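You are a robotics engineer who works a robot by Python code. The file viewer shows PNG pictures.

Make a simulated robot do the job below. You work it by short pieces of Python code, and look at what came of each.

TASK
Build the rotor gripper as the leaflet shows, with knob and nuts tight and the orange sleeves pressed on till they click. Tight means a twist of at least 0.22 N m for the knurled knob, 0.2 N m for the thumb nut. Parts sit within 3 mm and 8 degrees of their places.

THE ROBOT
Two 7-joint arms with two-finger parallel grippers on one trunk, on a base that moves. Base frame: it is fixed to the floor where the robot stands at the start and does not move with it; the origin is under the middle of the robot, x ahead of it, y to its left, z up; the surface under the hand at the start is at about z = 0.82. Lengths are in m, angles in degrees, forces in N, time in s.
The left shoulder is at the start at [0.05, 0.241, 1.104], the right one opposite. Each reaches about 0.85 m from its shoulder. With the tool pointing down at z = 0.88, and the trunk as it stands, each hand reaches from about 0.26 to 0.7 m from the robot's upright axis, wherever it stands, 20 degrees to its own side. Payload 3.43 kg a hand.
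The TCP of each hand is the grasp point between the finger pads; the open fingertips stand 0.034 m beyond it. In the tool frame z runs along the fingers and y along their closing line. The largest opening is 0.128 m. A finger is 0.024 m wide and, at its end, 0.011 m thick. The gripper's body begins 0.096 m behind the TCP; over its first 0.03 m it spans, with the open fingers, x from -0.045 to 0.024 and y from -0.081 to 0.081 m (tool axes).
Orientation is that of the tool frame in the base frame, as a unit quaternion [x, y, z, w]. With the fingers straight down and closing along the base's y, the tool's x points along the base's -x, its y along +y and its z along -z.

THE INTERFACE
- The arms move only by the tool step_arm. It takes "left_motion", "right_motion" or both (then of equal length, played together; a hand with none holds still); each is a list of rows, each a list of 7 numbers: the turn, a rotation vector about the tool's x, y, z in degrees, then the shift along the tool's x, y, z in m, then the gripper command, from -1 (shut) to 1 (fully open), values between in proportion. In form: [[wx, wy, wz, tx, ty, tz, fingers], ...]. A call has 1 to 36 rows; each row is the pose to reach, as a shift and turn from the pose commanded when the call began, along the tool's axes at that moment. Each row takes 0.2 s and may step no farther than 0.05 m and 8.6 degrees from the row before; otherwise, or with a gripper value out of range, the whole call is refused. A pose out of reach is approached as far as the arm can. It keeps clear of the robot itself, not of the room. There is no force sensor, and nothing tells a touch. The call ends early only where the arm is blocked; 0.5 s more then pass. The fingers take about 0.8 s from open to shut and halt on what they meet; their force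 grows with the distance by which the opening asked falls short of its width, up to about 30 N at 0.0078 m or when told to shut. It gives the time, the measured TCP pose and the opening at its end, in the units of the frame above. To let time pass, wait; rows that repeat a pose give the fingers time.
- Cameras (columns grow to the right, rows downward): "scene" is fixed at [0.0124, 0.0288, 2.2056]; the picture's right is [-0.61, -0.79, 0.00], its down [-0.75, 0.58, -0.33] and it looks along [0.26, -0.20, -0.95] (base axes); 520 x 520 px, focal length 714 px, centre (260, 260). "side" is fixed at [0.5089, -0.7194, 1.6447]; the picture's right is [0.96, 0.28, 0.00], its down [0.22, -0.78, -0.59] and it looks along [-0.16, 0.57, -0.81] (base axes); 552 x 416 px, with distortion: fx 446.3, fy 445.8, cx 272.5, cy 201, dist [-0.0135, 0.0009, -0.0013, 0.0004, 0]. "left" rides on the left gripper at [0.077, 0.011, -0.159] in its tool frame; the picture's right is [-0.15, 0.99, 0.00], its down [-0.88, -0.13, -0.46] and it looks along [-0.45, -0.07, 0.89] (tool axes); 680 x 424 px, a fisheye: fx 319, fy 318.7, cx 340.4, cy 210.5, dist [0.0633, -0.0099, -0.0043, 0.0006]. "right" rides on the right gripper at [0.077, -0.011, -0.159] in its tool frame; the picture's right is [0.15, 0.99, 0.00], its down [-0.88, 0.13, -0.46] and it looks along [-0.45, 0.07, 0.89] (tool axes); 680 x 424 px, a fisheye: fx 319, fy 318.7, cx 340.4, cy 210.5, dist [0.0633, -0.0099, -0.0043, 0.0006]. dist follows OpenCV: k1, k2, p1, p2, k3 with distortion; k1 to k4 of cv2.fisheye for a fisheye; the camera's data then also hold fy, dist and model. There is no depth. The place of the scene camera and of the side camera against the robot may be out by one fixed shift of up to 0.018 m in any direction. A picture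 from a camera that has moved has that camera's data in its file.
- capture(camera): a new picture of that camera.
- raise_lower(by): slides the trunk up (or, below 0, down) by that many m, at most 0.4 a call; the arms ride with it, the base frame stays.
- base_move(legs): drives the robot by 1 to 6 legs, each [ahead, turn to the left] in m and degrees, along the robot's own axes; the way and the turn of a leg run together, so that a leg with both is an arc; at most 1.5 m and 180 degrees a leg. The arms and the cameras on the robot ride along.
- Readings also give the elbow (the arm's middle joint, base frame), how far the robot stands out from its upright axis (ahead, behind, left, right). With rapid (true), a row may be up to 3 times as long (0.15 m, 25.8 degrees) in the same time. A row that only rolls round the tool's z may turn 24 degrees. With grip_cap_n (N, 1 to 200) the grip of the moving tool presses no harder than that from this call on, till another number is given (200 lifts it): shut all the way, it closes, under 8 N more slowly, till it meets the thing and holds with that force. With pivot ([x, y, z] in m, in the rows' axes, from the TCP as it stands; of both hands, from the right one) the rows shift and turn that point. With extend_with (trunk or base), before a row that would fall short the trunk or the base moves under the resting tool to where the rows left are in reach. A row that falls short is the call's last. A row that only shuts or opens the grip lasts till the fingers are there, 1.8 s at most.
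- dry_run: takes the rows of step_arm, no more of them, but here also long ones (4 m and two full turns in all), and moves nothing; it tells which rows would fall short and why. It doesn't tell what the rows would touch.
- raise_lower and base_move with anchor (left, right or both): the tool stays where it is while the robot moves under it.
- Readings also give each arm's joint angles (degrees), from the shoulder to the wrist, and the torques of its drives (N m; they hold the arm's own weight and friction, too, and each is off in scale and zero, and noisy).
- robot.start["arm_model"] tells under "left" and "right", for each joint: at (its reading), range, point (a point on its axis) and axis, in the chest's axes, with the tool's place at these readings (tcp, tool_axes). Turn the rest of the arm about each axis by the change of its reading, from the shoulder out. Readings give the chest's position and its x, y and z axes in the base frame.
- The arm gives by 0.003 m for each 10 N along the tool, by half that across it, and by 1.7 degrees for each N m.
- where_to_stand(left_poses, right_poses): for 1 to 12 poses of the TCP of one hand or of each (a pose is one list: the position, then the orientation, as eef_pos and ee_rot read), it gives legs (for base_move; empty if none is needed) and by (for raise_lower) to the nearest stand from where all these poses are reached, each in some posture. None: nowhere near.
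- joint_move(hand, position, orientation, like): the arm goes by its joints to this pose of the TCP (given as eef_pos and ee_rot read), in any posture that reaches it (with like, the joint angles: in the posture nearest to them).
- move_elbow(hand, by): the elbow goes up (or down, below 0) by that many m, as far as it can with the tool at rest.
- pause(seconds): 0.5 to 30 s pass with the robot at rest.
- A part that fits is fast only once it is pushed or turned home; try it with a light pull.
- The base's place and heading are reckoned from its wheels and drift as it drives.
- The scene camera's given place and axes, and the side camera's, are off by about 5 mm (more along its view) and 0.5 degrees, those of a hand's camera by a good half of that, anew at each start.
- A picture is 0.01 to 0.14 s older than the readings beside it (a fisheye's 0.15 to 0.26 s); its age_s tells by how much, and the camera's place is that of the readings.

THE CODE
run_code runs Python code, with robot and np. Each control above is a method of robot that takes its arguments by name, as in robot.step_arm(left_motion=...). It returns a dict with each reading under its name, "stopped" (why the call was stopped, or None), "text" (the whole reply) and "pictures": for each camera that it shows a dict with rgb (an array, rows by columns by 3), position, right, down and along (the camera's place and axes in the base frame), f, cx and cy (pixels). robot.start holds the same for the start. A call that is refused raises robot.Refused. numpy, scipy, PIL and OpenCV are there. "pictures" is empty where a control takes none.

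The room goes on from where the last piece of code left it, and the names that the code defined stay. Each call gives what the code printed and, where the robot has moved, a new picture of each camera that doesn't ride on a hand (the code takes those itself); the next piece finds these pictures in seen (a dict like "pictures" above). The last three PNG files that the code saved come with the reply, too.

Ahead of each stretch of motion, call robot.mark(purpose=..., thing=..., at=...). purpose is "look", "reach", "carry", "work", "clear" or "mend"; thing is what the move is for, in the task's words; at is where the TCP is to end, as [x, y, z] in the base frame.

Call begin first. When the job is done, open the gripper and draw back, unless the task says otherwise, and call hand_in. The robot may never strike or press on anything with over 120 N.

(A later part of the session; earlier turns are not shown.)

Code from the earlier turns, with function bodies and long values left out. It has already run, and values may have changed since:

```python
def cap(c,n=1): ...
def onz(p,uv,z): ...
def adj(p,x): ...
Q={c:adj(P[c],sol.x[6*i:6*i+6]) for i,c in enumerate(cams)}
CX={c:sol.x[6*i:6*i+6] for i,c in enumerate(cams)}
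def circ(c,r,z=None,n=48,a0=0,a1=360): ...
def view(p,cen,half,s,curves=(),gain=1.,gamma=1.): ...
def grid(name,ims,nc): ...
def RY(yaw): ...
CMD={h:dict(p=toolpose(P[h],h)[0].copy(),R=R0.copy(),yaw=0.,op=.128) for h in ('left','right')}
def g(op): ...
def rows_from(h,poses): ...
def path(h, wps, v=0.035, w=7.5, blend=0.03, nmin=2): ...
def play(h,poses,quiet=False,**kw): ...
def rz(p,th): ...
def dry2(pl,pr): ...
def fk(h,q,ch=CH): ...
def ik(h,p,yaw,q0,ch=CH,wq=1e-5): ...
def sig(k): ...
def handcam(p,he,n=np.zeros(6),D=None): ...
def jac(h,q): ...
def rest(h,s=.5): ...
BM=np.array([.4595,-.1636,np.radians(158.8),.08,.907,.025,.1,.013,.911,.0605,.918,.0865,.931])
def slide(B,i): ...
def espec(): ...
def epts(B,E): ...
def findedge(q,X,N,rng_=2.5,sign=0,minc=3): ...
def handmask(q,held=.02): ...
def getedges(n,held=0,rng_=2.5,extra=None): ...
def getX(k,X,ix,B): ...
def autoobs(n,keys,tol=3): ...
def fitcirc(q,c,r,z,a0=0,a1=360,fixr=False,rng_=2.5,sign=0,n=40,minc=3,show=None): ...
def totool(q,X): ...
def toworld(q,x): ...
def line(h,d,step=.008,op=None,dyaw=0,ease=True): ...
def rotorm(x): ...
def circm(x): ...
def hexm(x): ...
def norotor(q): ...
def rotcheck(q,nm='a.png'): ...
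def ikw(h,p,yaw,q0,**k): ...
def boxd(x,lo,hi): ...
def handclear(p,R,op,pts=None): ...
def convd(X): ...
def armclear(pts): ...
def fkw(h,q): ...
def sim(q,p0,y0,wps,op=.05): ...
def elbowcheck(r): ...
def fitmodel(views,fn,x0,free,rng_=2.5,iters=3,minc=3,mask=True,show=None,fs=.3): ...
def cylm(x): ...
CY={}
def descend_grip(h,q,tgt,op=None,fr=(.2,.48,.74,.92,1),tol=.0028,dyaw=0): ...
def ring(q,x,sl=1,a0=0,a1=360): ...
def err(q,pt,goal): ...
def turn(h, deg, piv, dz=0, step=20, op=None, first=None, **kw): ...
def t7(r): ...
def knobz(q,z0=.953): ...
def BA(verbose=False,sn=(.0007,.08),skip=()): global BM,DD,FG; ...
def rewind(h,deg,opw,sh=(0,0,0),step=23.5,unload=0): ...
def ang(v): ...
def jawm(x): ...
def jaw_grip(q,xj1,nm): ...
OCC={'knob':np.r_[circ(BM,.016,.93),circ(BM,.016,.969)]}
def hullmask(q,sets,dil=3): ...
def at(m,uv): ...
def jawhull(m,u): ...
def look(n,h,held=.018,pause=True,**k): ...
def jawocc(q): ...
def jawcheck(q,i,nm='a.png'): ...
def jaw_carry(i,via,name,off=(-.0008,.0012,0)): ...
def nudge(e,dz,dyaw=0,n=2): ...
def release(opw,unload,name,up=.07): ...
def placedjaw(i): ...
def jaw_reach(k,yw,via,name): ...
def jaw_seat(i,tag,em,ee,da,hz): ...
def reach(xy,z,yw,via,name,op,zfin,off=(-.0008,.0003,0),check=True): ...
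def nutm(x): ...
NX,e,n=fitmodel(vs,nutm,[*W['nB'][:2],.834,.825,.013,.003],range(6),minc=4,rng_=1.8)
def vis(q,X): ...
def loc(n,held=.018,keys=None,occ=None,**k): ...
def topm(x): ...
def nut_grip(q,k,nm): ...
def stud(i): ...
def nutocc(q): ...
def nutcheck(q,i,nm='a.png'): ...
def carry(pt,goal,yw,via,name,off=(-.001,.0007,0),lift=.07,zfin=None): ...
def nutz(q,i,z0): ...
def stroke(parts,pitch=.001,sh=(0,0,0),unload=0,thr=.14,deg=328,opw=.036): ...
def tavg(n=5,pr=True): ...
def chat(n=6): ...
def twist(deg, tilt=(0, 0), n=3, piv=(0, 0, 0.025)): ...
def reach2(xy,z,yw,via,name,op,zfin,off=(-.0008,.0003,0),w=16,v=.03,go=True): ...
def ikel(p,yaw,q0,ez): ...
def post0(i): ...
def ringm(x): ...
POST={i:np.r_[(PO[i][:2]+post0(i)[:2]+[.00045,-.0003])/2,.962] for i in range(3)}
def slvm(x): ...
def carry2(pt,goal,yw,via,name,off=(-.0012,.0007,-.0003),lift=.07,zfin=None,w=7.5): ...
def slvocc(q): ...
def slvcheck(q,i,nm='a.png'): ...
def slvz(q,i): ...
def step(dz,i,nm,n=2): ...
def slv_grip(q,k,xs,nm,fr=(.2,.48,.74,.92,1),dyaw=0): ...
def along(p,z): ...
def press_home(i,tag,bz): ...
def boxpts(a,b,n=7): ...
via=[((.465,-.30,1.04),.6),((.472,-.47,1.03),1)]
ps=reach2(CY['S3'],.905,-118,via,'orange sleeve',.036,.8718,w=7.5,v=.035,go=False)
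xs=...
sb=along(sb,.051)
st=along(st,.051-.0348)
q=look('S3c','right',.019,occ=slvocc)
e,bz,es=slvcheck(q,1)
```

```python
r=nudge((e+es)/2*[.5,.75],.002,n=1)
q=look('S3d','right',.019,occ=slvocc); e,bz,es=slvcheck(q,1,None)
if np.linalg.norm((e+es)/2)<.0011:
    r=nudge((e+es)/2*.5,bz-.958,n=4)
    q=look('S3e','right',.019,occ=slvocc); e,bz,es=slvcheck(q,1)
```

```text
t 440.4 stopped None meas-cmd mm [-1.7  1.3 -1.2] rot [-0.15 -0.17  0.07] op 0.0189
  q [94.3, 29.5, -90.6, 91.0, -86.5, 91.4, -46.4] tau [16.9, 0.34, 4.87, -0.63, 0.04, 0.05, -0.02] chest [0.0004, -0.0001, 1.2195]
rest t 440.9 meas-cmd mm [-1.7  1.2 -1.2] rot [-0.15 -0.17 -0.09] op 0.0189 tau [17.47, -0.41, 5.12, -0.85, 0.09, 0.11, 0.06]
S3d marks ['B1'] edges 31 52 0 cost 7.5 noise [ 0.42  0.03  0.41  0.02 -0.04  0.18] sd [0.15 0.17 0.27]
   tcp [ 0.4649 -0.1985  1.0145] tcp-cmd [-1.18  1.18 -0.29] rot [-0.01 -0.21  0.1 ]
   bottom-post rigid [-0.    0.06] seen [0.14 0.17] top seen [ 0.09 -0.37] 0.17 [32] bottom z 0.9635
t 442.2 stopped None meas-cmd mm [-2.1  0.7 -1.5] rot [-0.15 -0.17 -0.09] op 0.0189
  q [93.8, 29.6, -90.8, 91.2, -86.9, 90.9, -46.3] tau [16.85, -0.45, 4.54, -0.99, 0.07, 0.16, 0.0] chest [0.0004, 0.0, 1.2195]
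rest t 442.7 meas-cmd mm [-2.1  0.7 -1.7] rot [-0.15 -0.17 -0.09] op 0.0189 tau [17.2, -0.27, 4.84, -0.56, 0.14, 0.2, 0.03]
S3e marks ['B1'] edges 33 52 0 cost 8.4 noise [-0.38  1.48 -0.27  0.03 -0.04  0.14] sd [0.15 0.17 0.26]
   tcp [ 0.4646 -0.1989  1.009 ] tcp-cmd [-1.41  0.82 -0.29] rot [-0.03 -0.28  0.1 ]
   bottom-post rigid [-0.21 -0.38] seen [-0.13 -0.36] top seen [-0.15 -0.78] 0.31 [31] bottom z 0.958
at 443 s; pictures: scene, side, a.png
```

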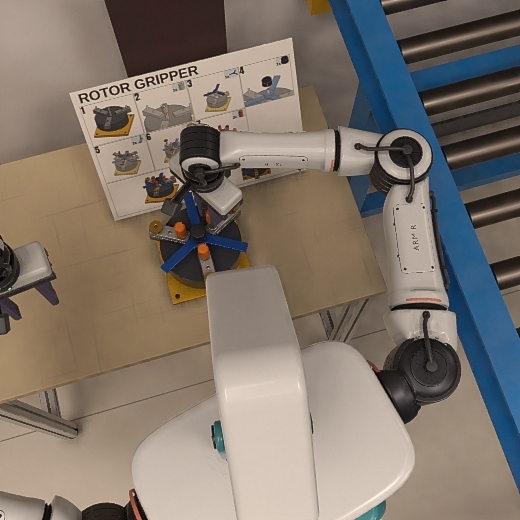

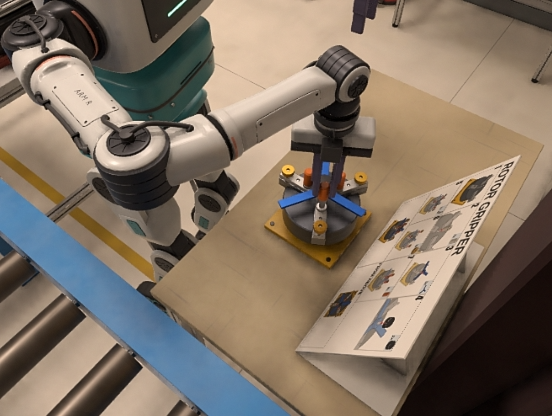

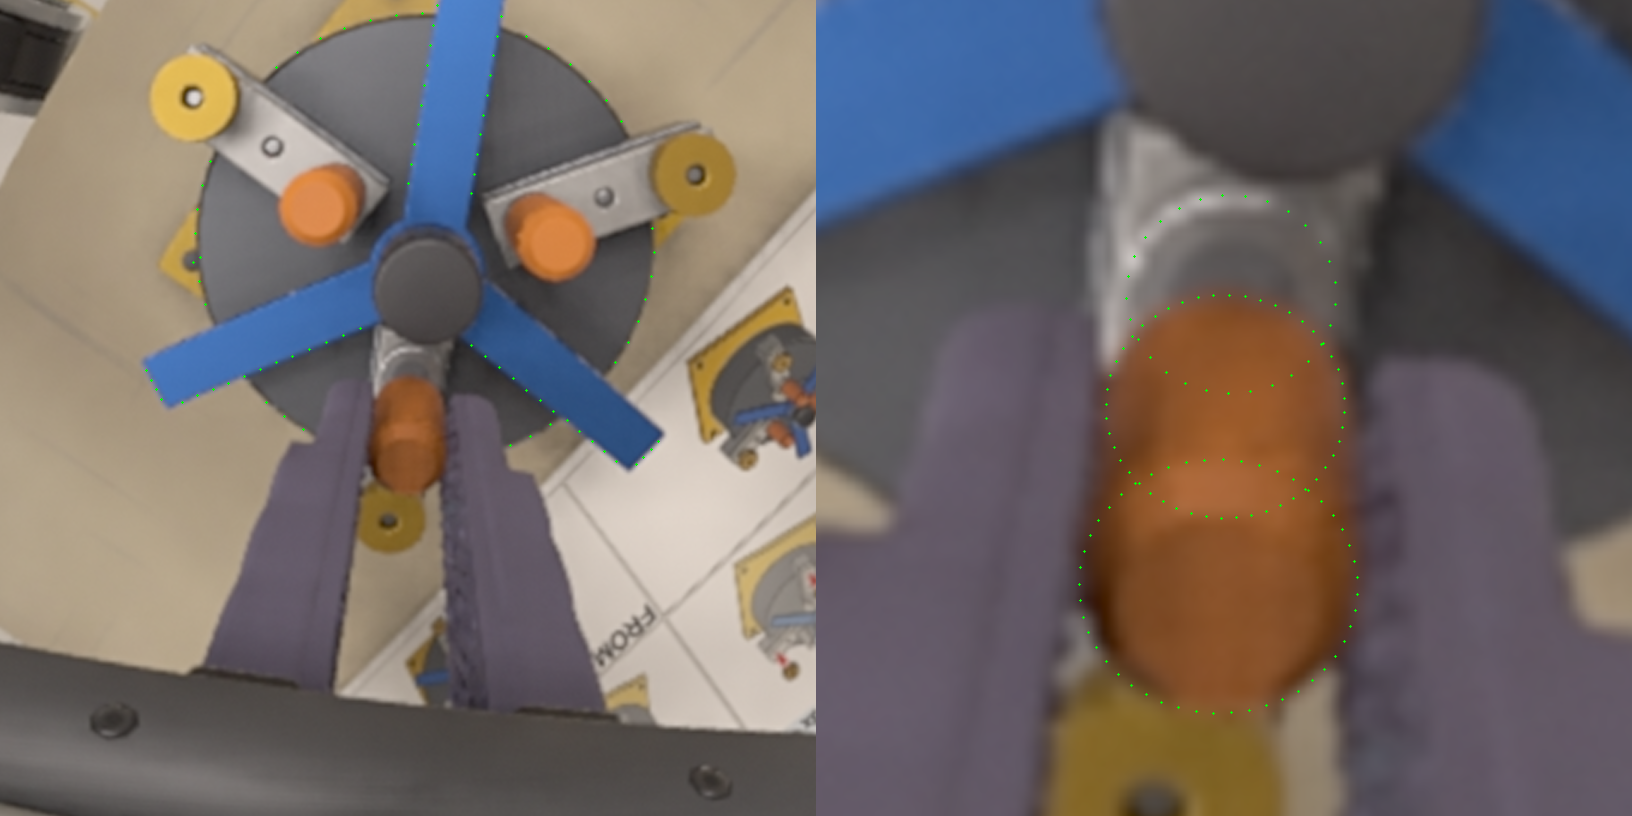

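```python
q,ok=press_home(1,'S3f',bz)
e,bz,es=slvcheck(q,1)
if ok and bz<.9318:
    c=CMD['right']; zc=q['tp'][2]
    q=step(-(zc+.003-c['p'][2]),1,'S3g',n=4)
```

```text
S3f1 cmd z 0.9843 read 0.9845 0.9844 tcp 0.9846 give 0.27 bottom 0.9336 seen (np.float64(0.9335), 0.31, [31]) tau1 17.09 17.67 None
S3f2 cmd z 0.9715 read 0.9806 0.9806 tcp 0.9804 give 8.92 bottom 0.9294 seen (np.float64(0.9296), 0.43, [28]) tau1 8.04 9.2 None
   bottom-post rigid [ 0.1  -0.24] seen [ 0.49 -0.49] top seen [ 0.04 -0.44] 0.4 [27] bottom z 0.9294
S3g cmd z 0.9834 read 0.9806 0.9807 tcp 0.9804 give -3.03 bottom 0.9294 seen (np.float64(0.9296), 0.42, [28]) tau1 21.1 20.74 None
at 448 s; pictures: scene, side, a.png
```

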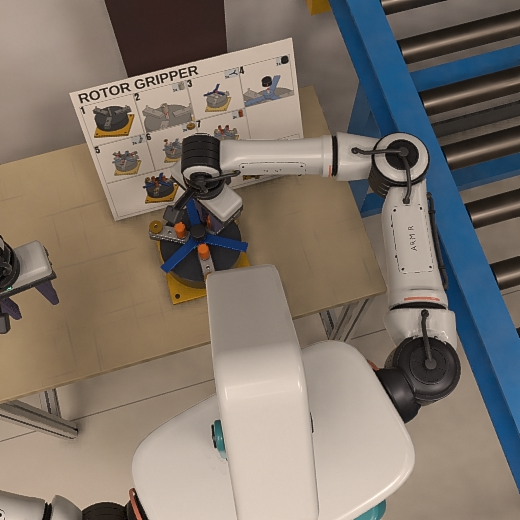

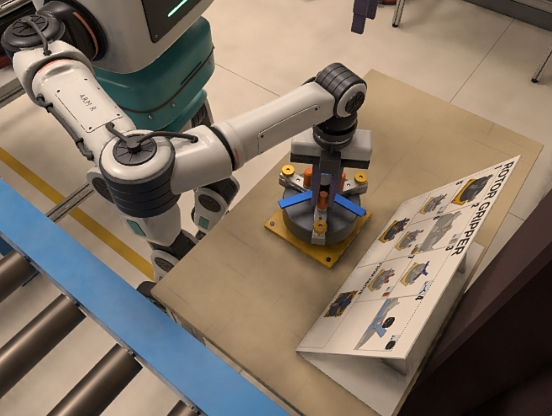

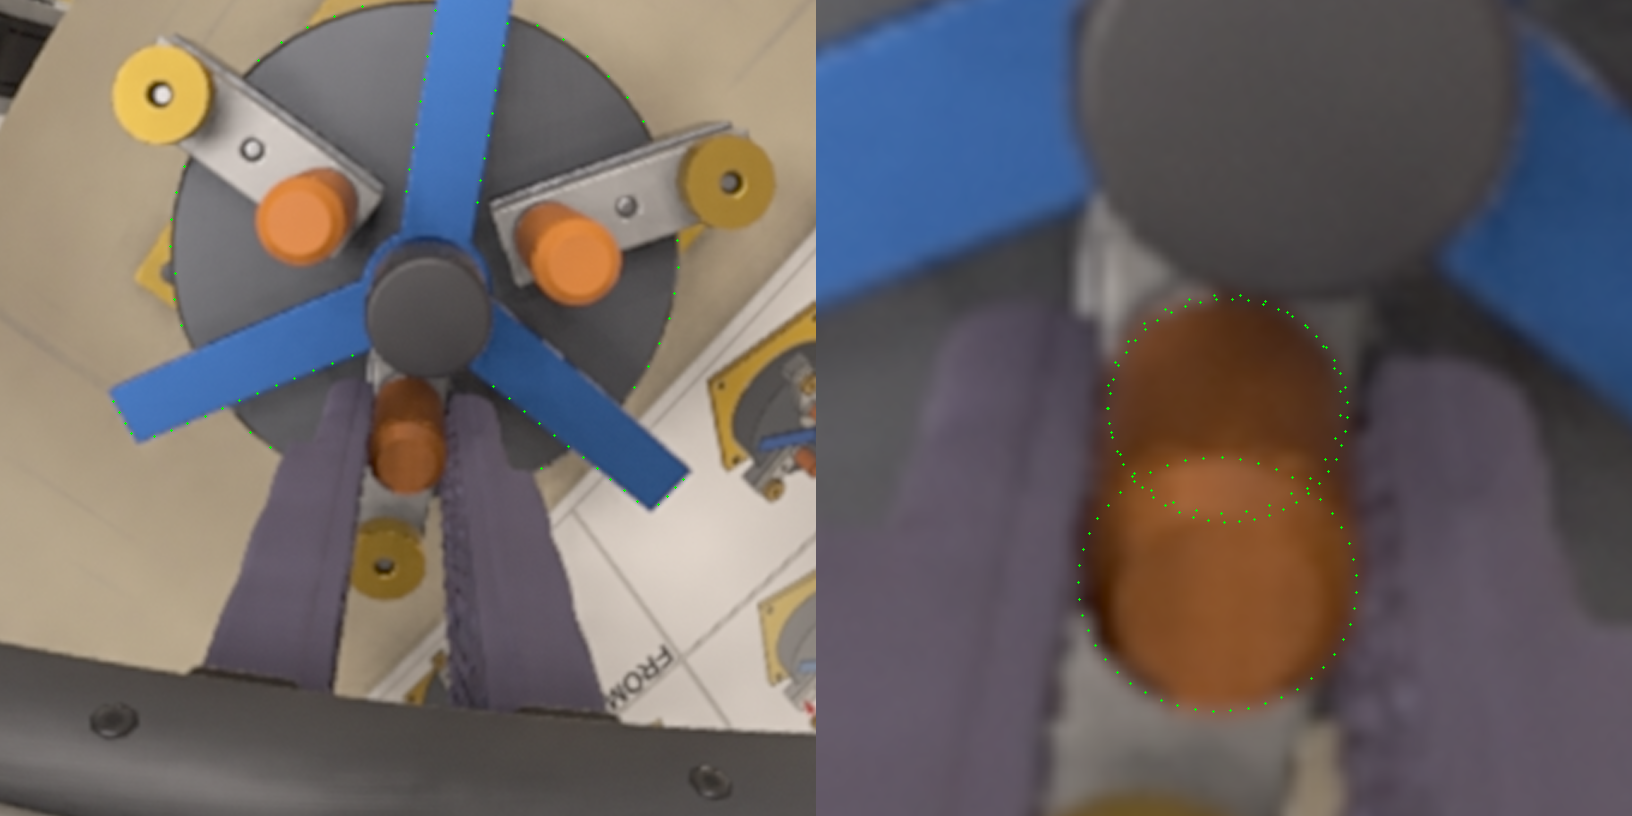

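```python
r=release(.032,-.0027,'orange sleeve',up=.06)
OCC['slv1']=np.r_[circ(POST[1],.0105,.929,n=16),circ(POST[1],.0105,.968,n=16)]
q=look('fin1','right',.0)
S=adj(cap('side',3),CX['side']); C=adj(cap('scene',3),CX['scene'])
for i in range(3):
    x,e,n=fitmodel([q,Q['S3c'],Q['S3e'],Q['S3g']] if i!=1 else [q],slvm,np.r_[POST[i][:2],.930,POST[i][:2]],[2],minc=4,rng_=2); print('sleeve',i,x[2].round(4),e,n)
vs=[Q[k] for k in ('up2','S2d','S2f','S2l','S1c','S1g','S3c','S3g','fin1')]
for i in range(3):
    x,e,n=fitmodel(vs,topm,np.r_[stud(i)[:2],BM[8]+.01+.0136+.0005,NX[3:]],[0,1,2],minc=4,rng_=2); print('nut',i,np.round((x[:2]-stud(i)[:2])*1000,2),round((x[2]-.0136-BM[8]-.01)*1000,2),e,n)
grid('a.png',[view(q,np.r_[BM[:2],.94],140,3.5,[],gamma=.8),view(S,np.r_[BM[:2],.92],60,8.17,[],gamma=.8)],2)
```

```text
rest t 450.8 meas-cmd mm [-2.6  0.7 -1.2] rot [-0.15 -0.17 -0.09] op 0.0316 tau [17.33, -0.35, 4.75, -0.92, 0.05, 0.12, 0.02]
fin1 marks ['B1'] edges 29 54 0 cost 8.6 noise [ 1.68  0.27  0.81 -0.   -0.02  0.17] sd [0.18 0.2  0.33]
   tcp [ 0.4644 -0.199   1.0407] tcp-cmd [-1.63  0.66 -0.02] rot [-0.02 -0.16  0.04]
sleeve 0 0.9314 0.46 [44, 45, 46, 47]
sleeve 1 0.9301 0.48 [40]
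sleeve 2 0.9307 0.45 [43, 37, 36, 37]
nut 0 [-0.2  -0.17] 1.13 0.39 [38, 35, 35, 35, 38, 38, 43, 43, 42]
nut 1 [0.01 0.13] 1.02 0.33 [41, 43, 42, 44, 12, 17, 35, 36, 42]
nut 2 [-0.27  0.07] 1.5 0.47 [43, 43, 44, 43, 51, 50, 41, 44, 42]
at 451 s; pictures: scene, side, a.png
```

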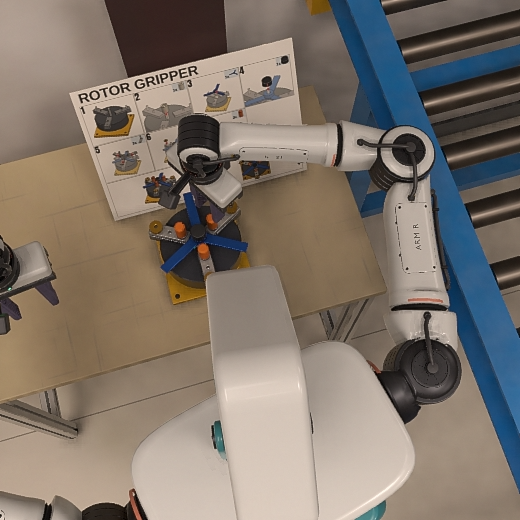

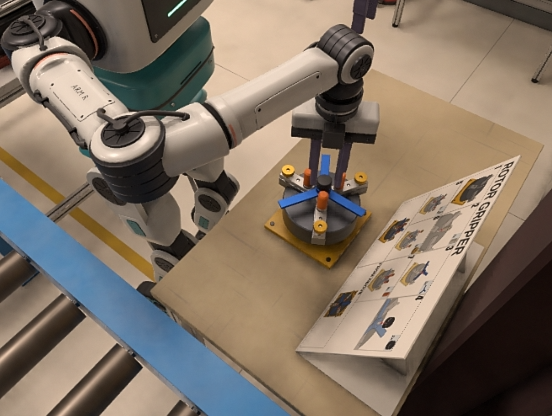

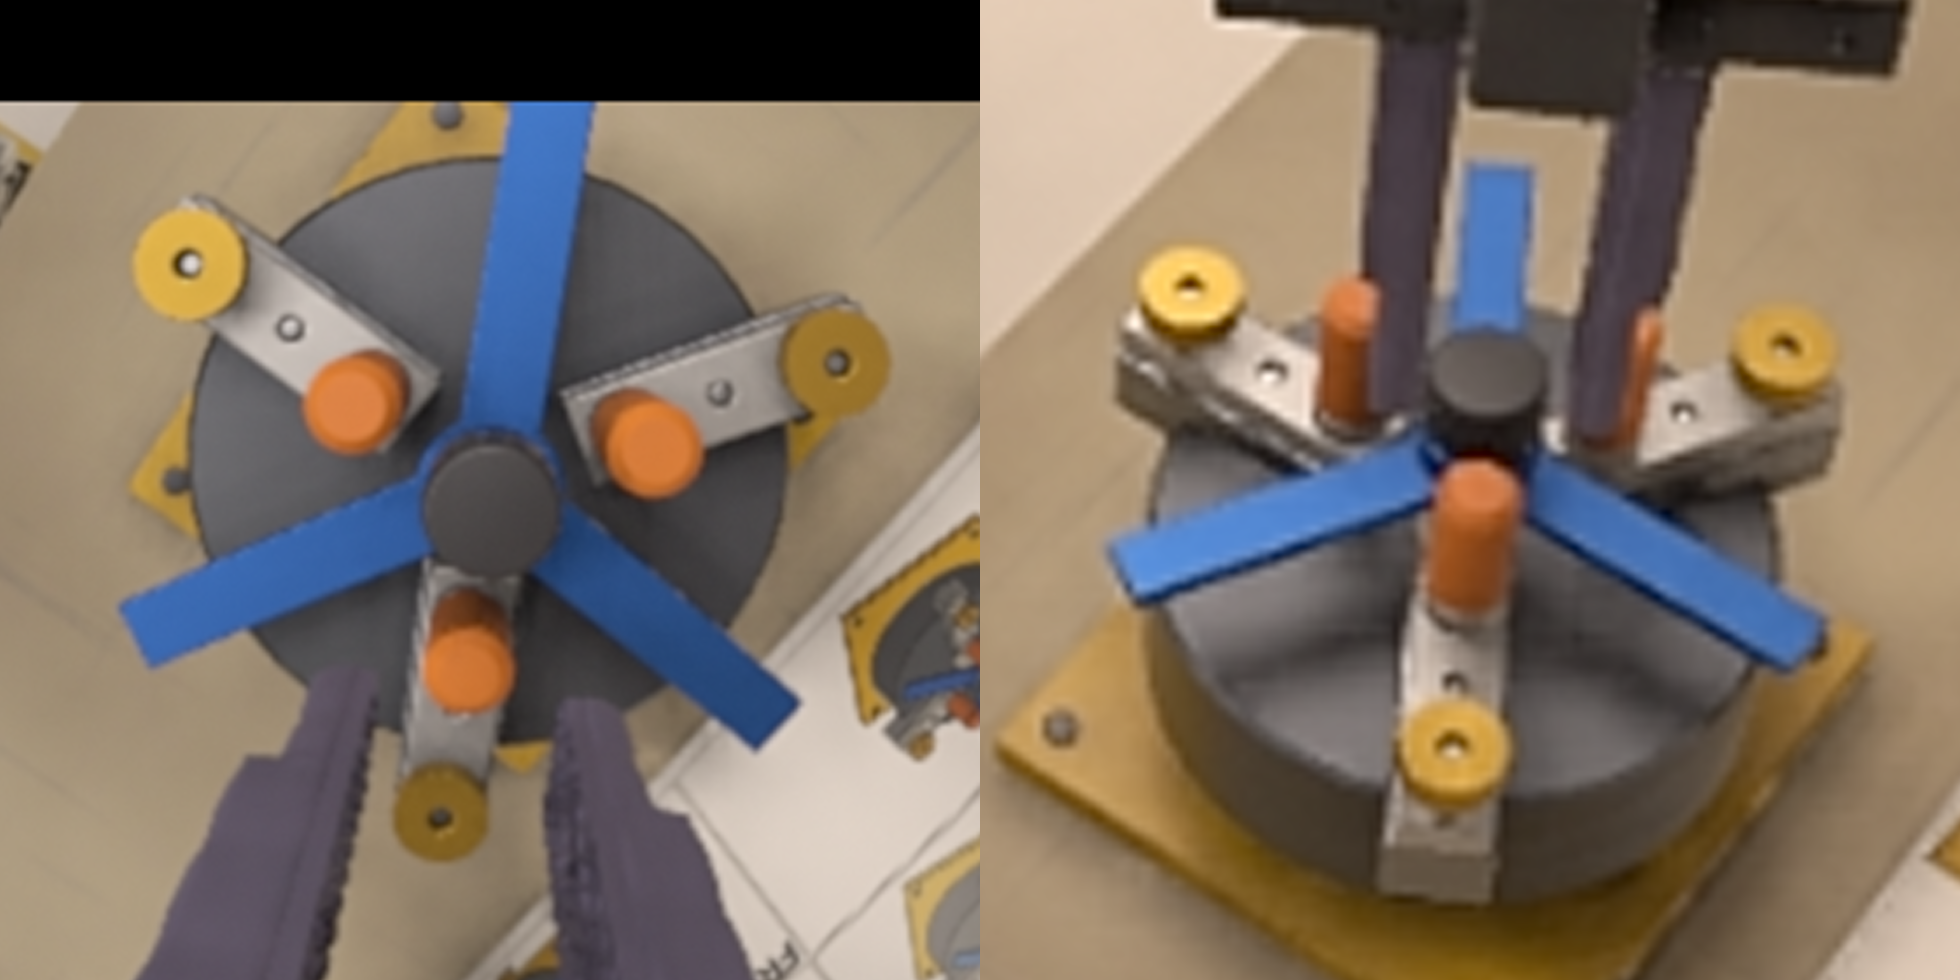

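```python
c=CMD['right']; t=np.array([.385,-.275,1.13])
robot.mark(purpose='clear',thing='rotor gripper',at=t.tolist())
ps=path('right',[(c['p']+[-.01,-.01,.04],c['yaw'],.06),(t,c['yaw'],.1)],v=.035)
d=robot.dry_run(right_motion=rows_from('right',ps))['text']; print(d)
r=play('right',ps); elbowcheck(r)
rest('right')
S=adj(cap('side',3),CX['side']); C=adj(cap('scene',3),CX['scene']); H=cap('right',3)
grid('a.png',[view(C,np.r_[BM[:2]+[.07,-.03],.92],110,4.4,[],gamma=.9),view(S,np.r_[BM[:2],.92],60,8.067,[],gamma=.8)],2)
from PIL import Image
Image.fromarray(H['rgb']).resize((1360,848),Image.BICUBIC).save('b.png')
Image.fromarray(np.concatenate([robot.start['pictures']['scene']['rgb'],C['rgb']],1)).save('c.png')
```

```text
every row is in reach
t 452.5 stopped None meas-cmd mm [-3.1  1.9 -2.8] rot [ 0.11 -0.4  -0.09] op 0.0997
  q [105.6, 47.3, -82.7, 106.4, -74.4, 104.4, -46.2] tau [14.39, -1.03, 4.09, -2.23, 0.09, 0.26, -0.01] chest [-0.0003, 0.0017, 1.2203]
elbow [0.1907, -0.4894, 1.2841] arm clear [138. 161.] hand conv 226.0 leaf 221.0
rest t 453.0 meas-cmd mm [-3.1  1.8 -3. ] rot [ 0.03 -0.32 -0.09] op 0.0997 tau [14.16, -1.04, 4.44, -1.96, 0.07, 0.11, 0.0]
at 453 s; pictures: scene, side, a.png, b.png, c.png
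```

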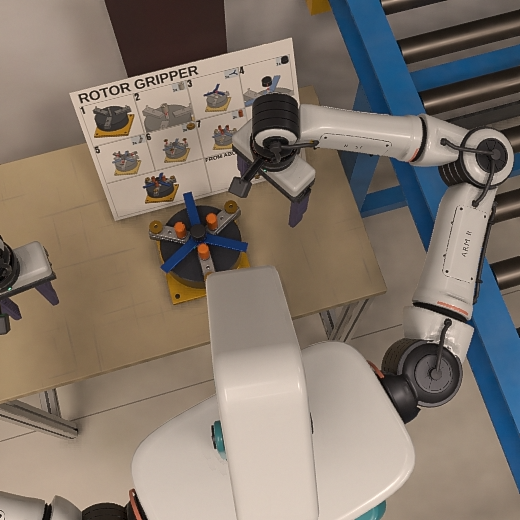

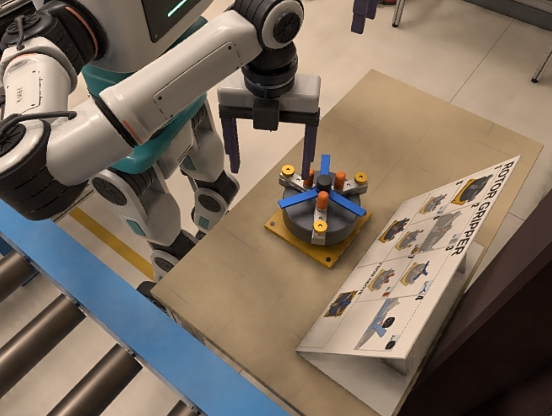

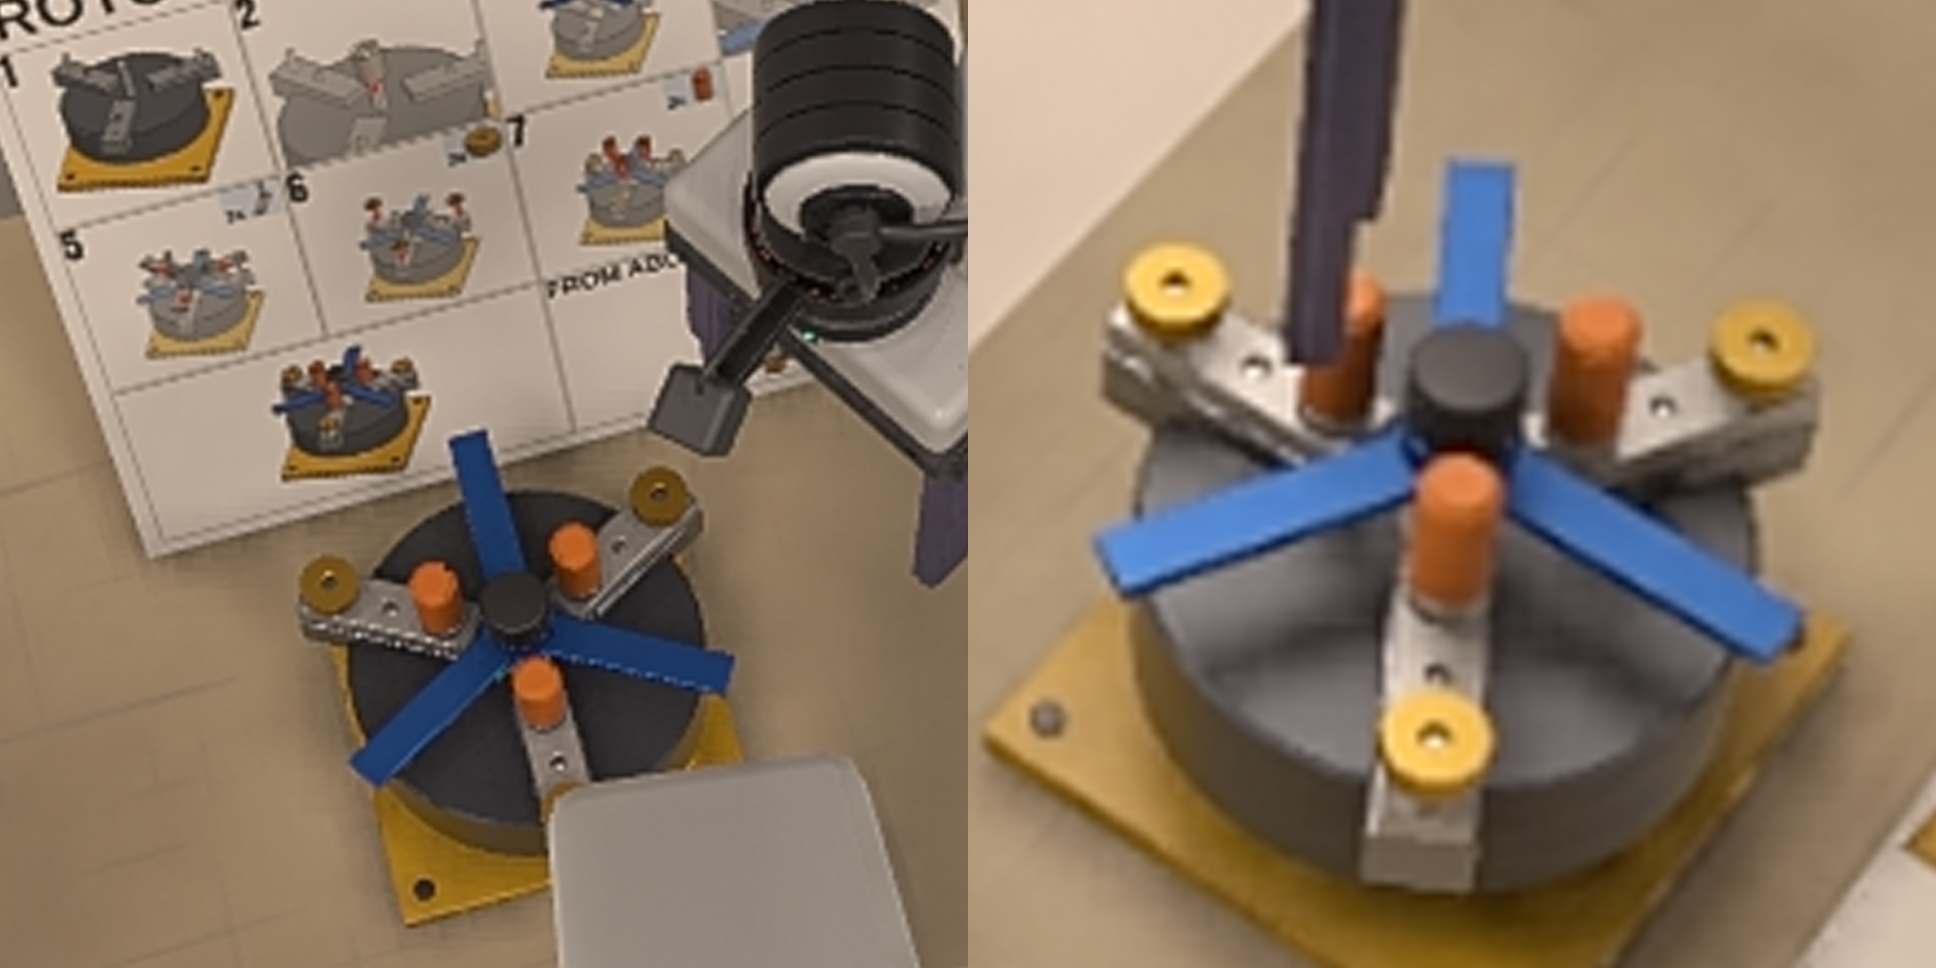

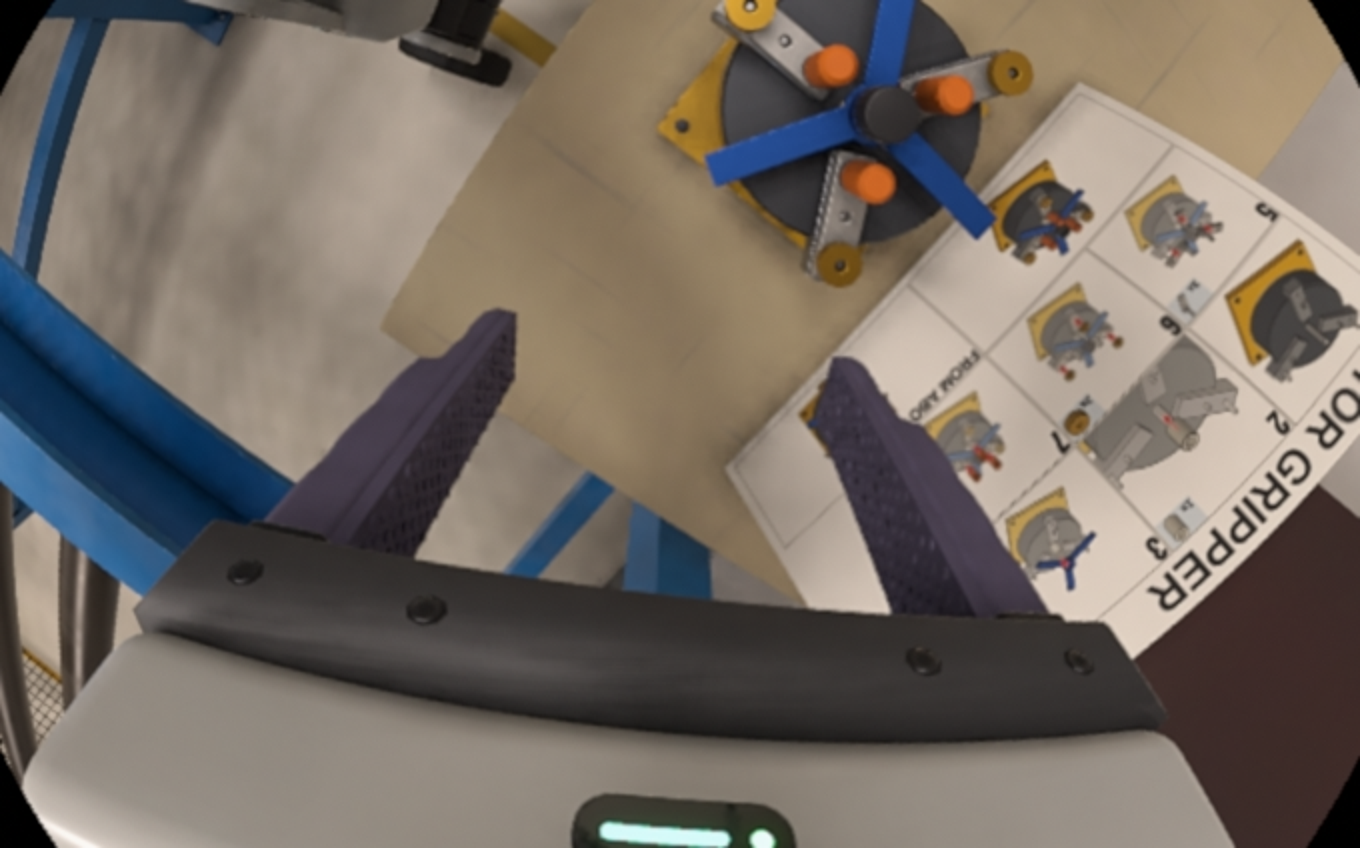

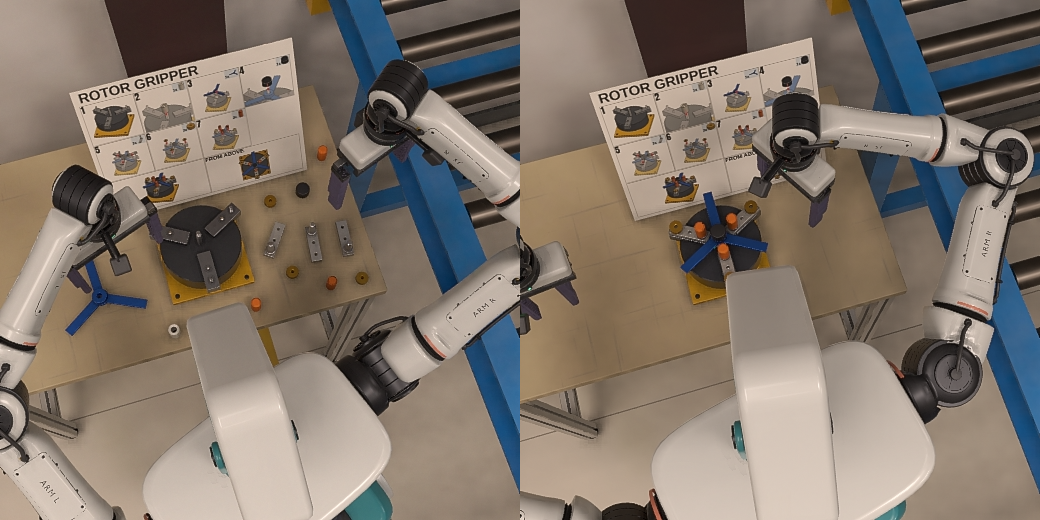

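Request:
hand_in()

```text
Handed in.
```

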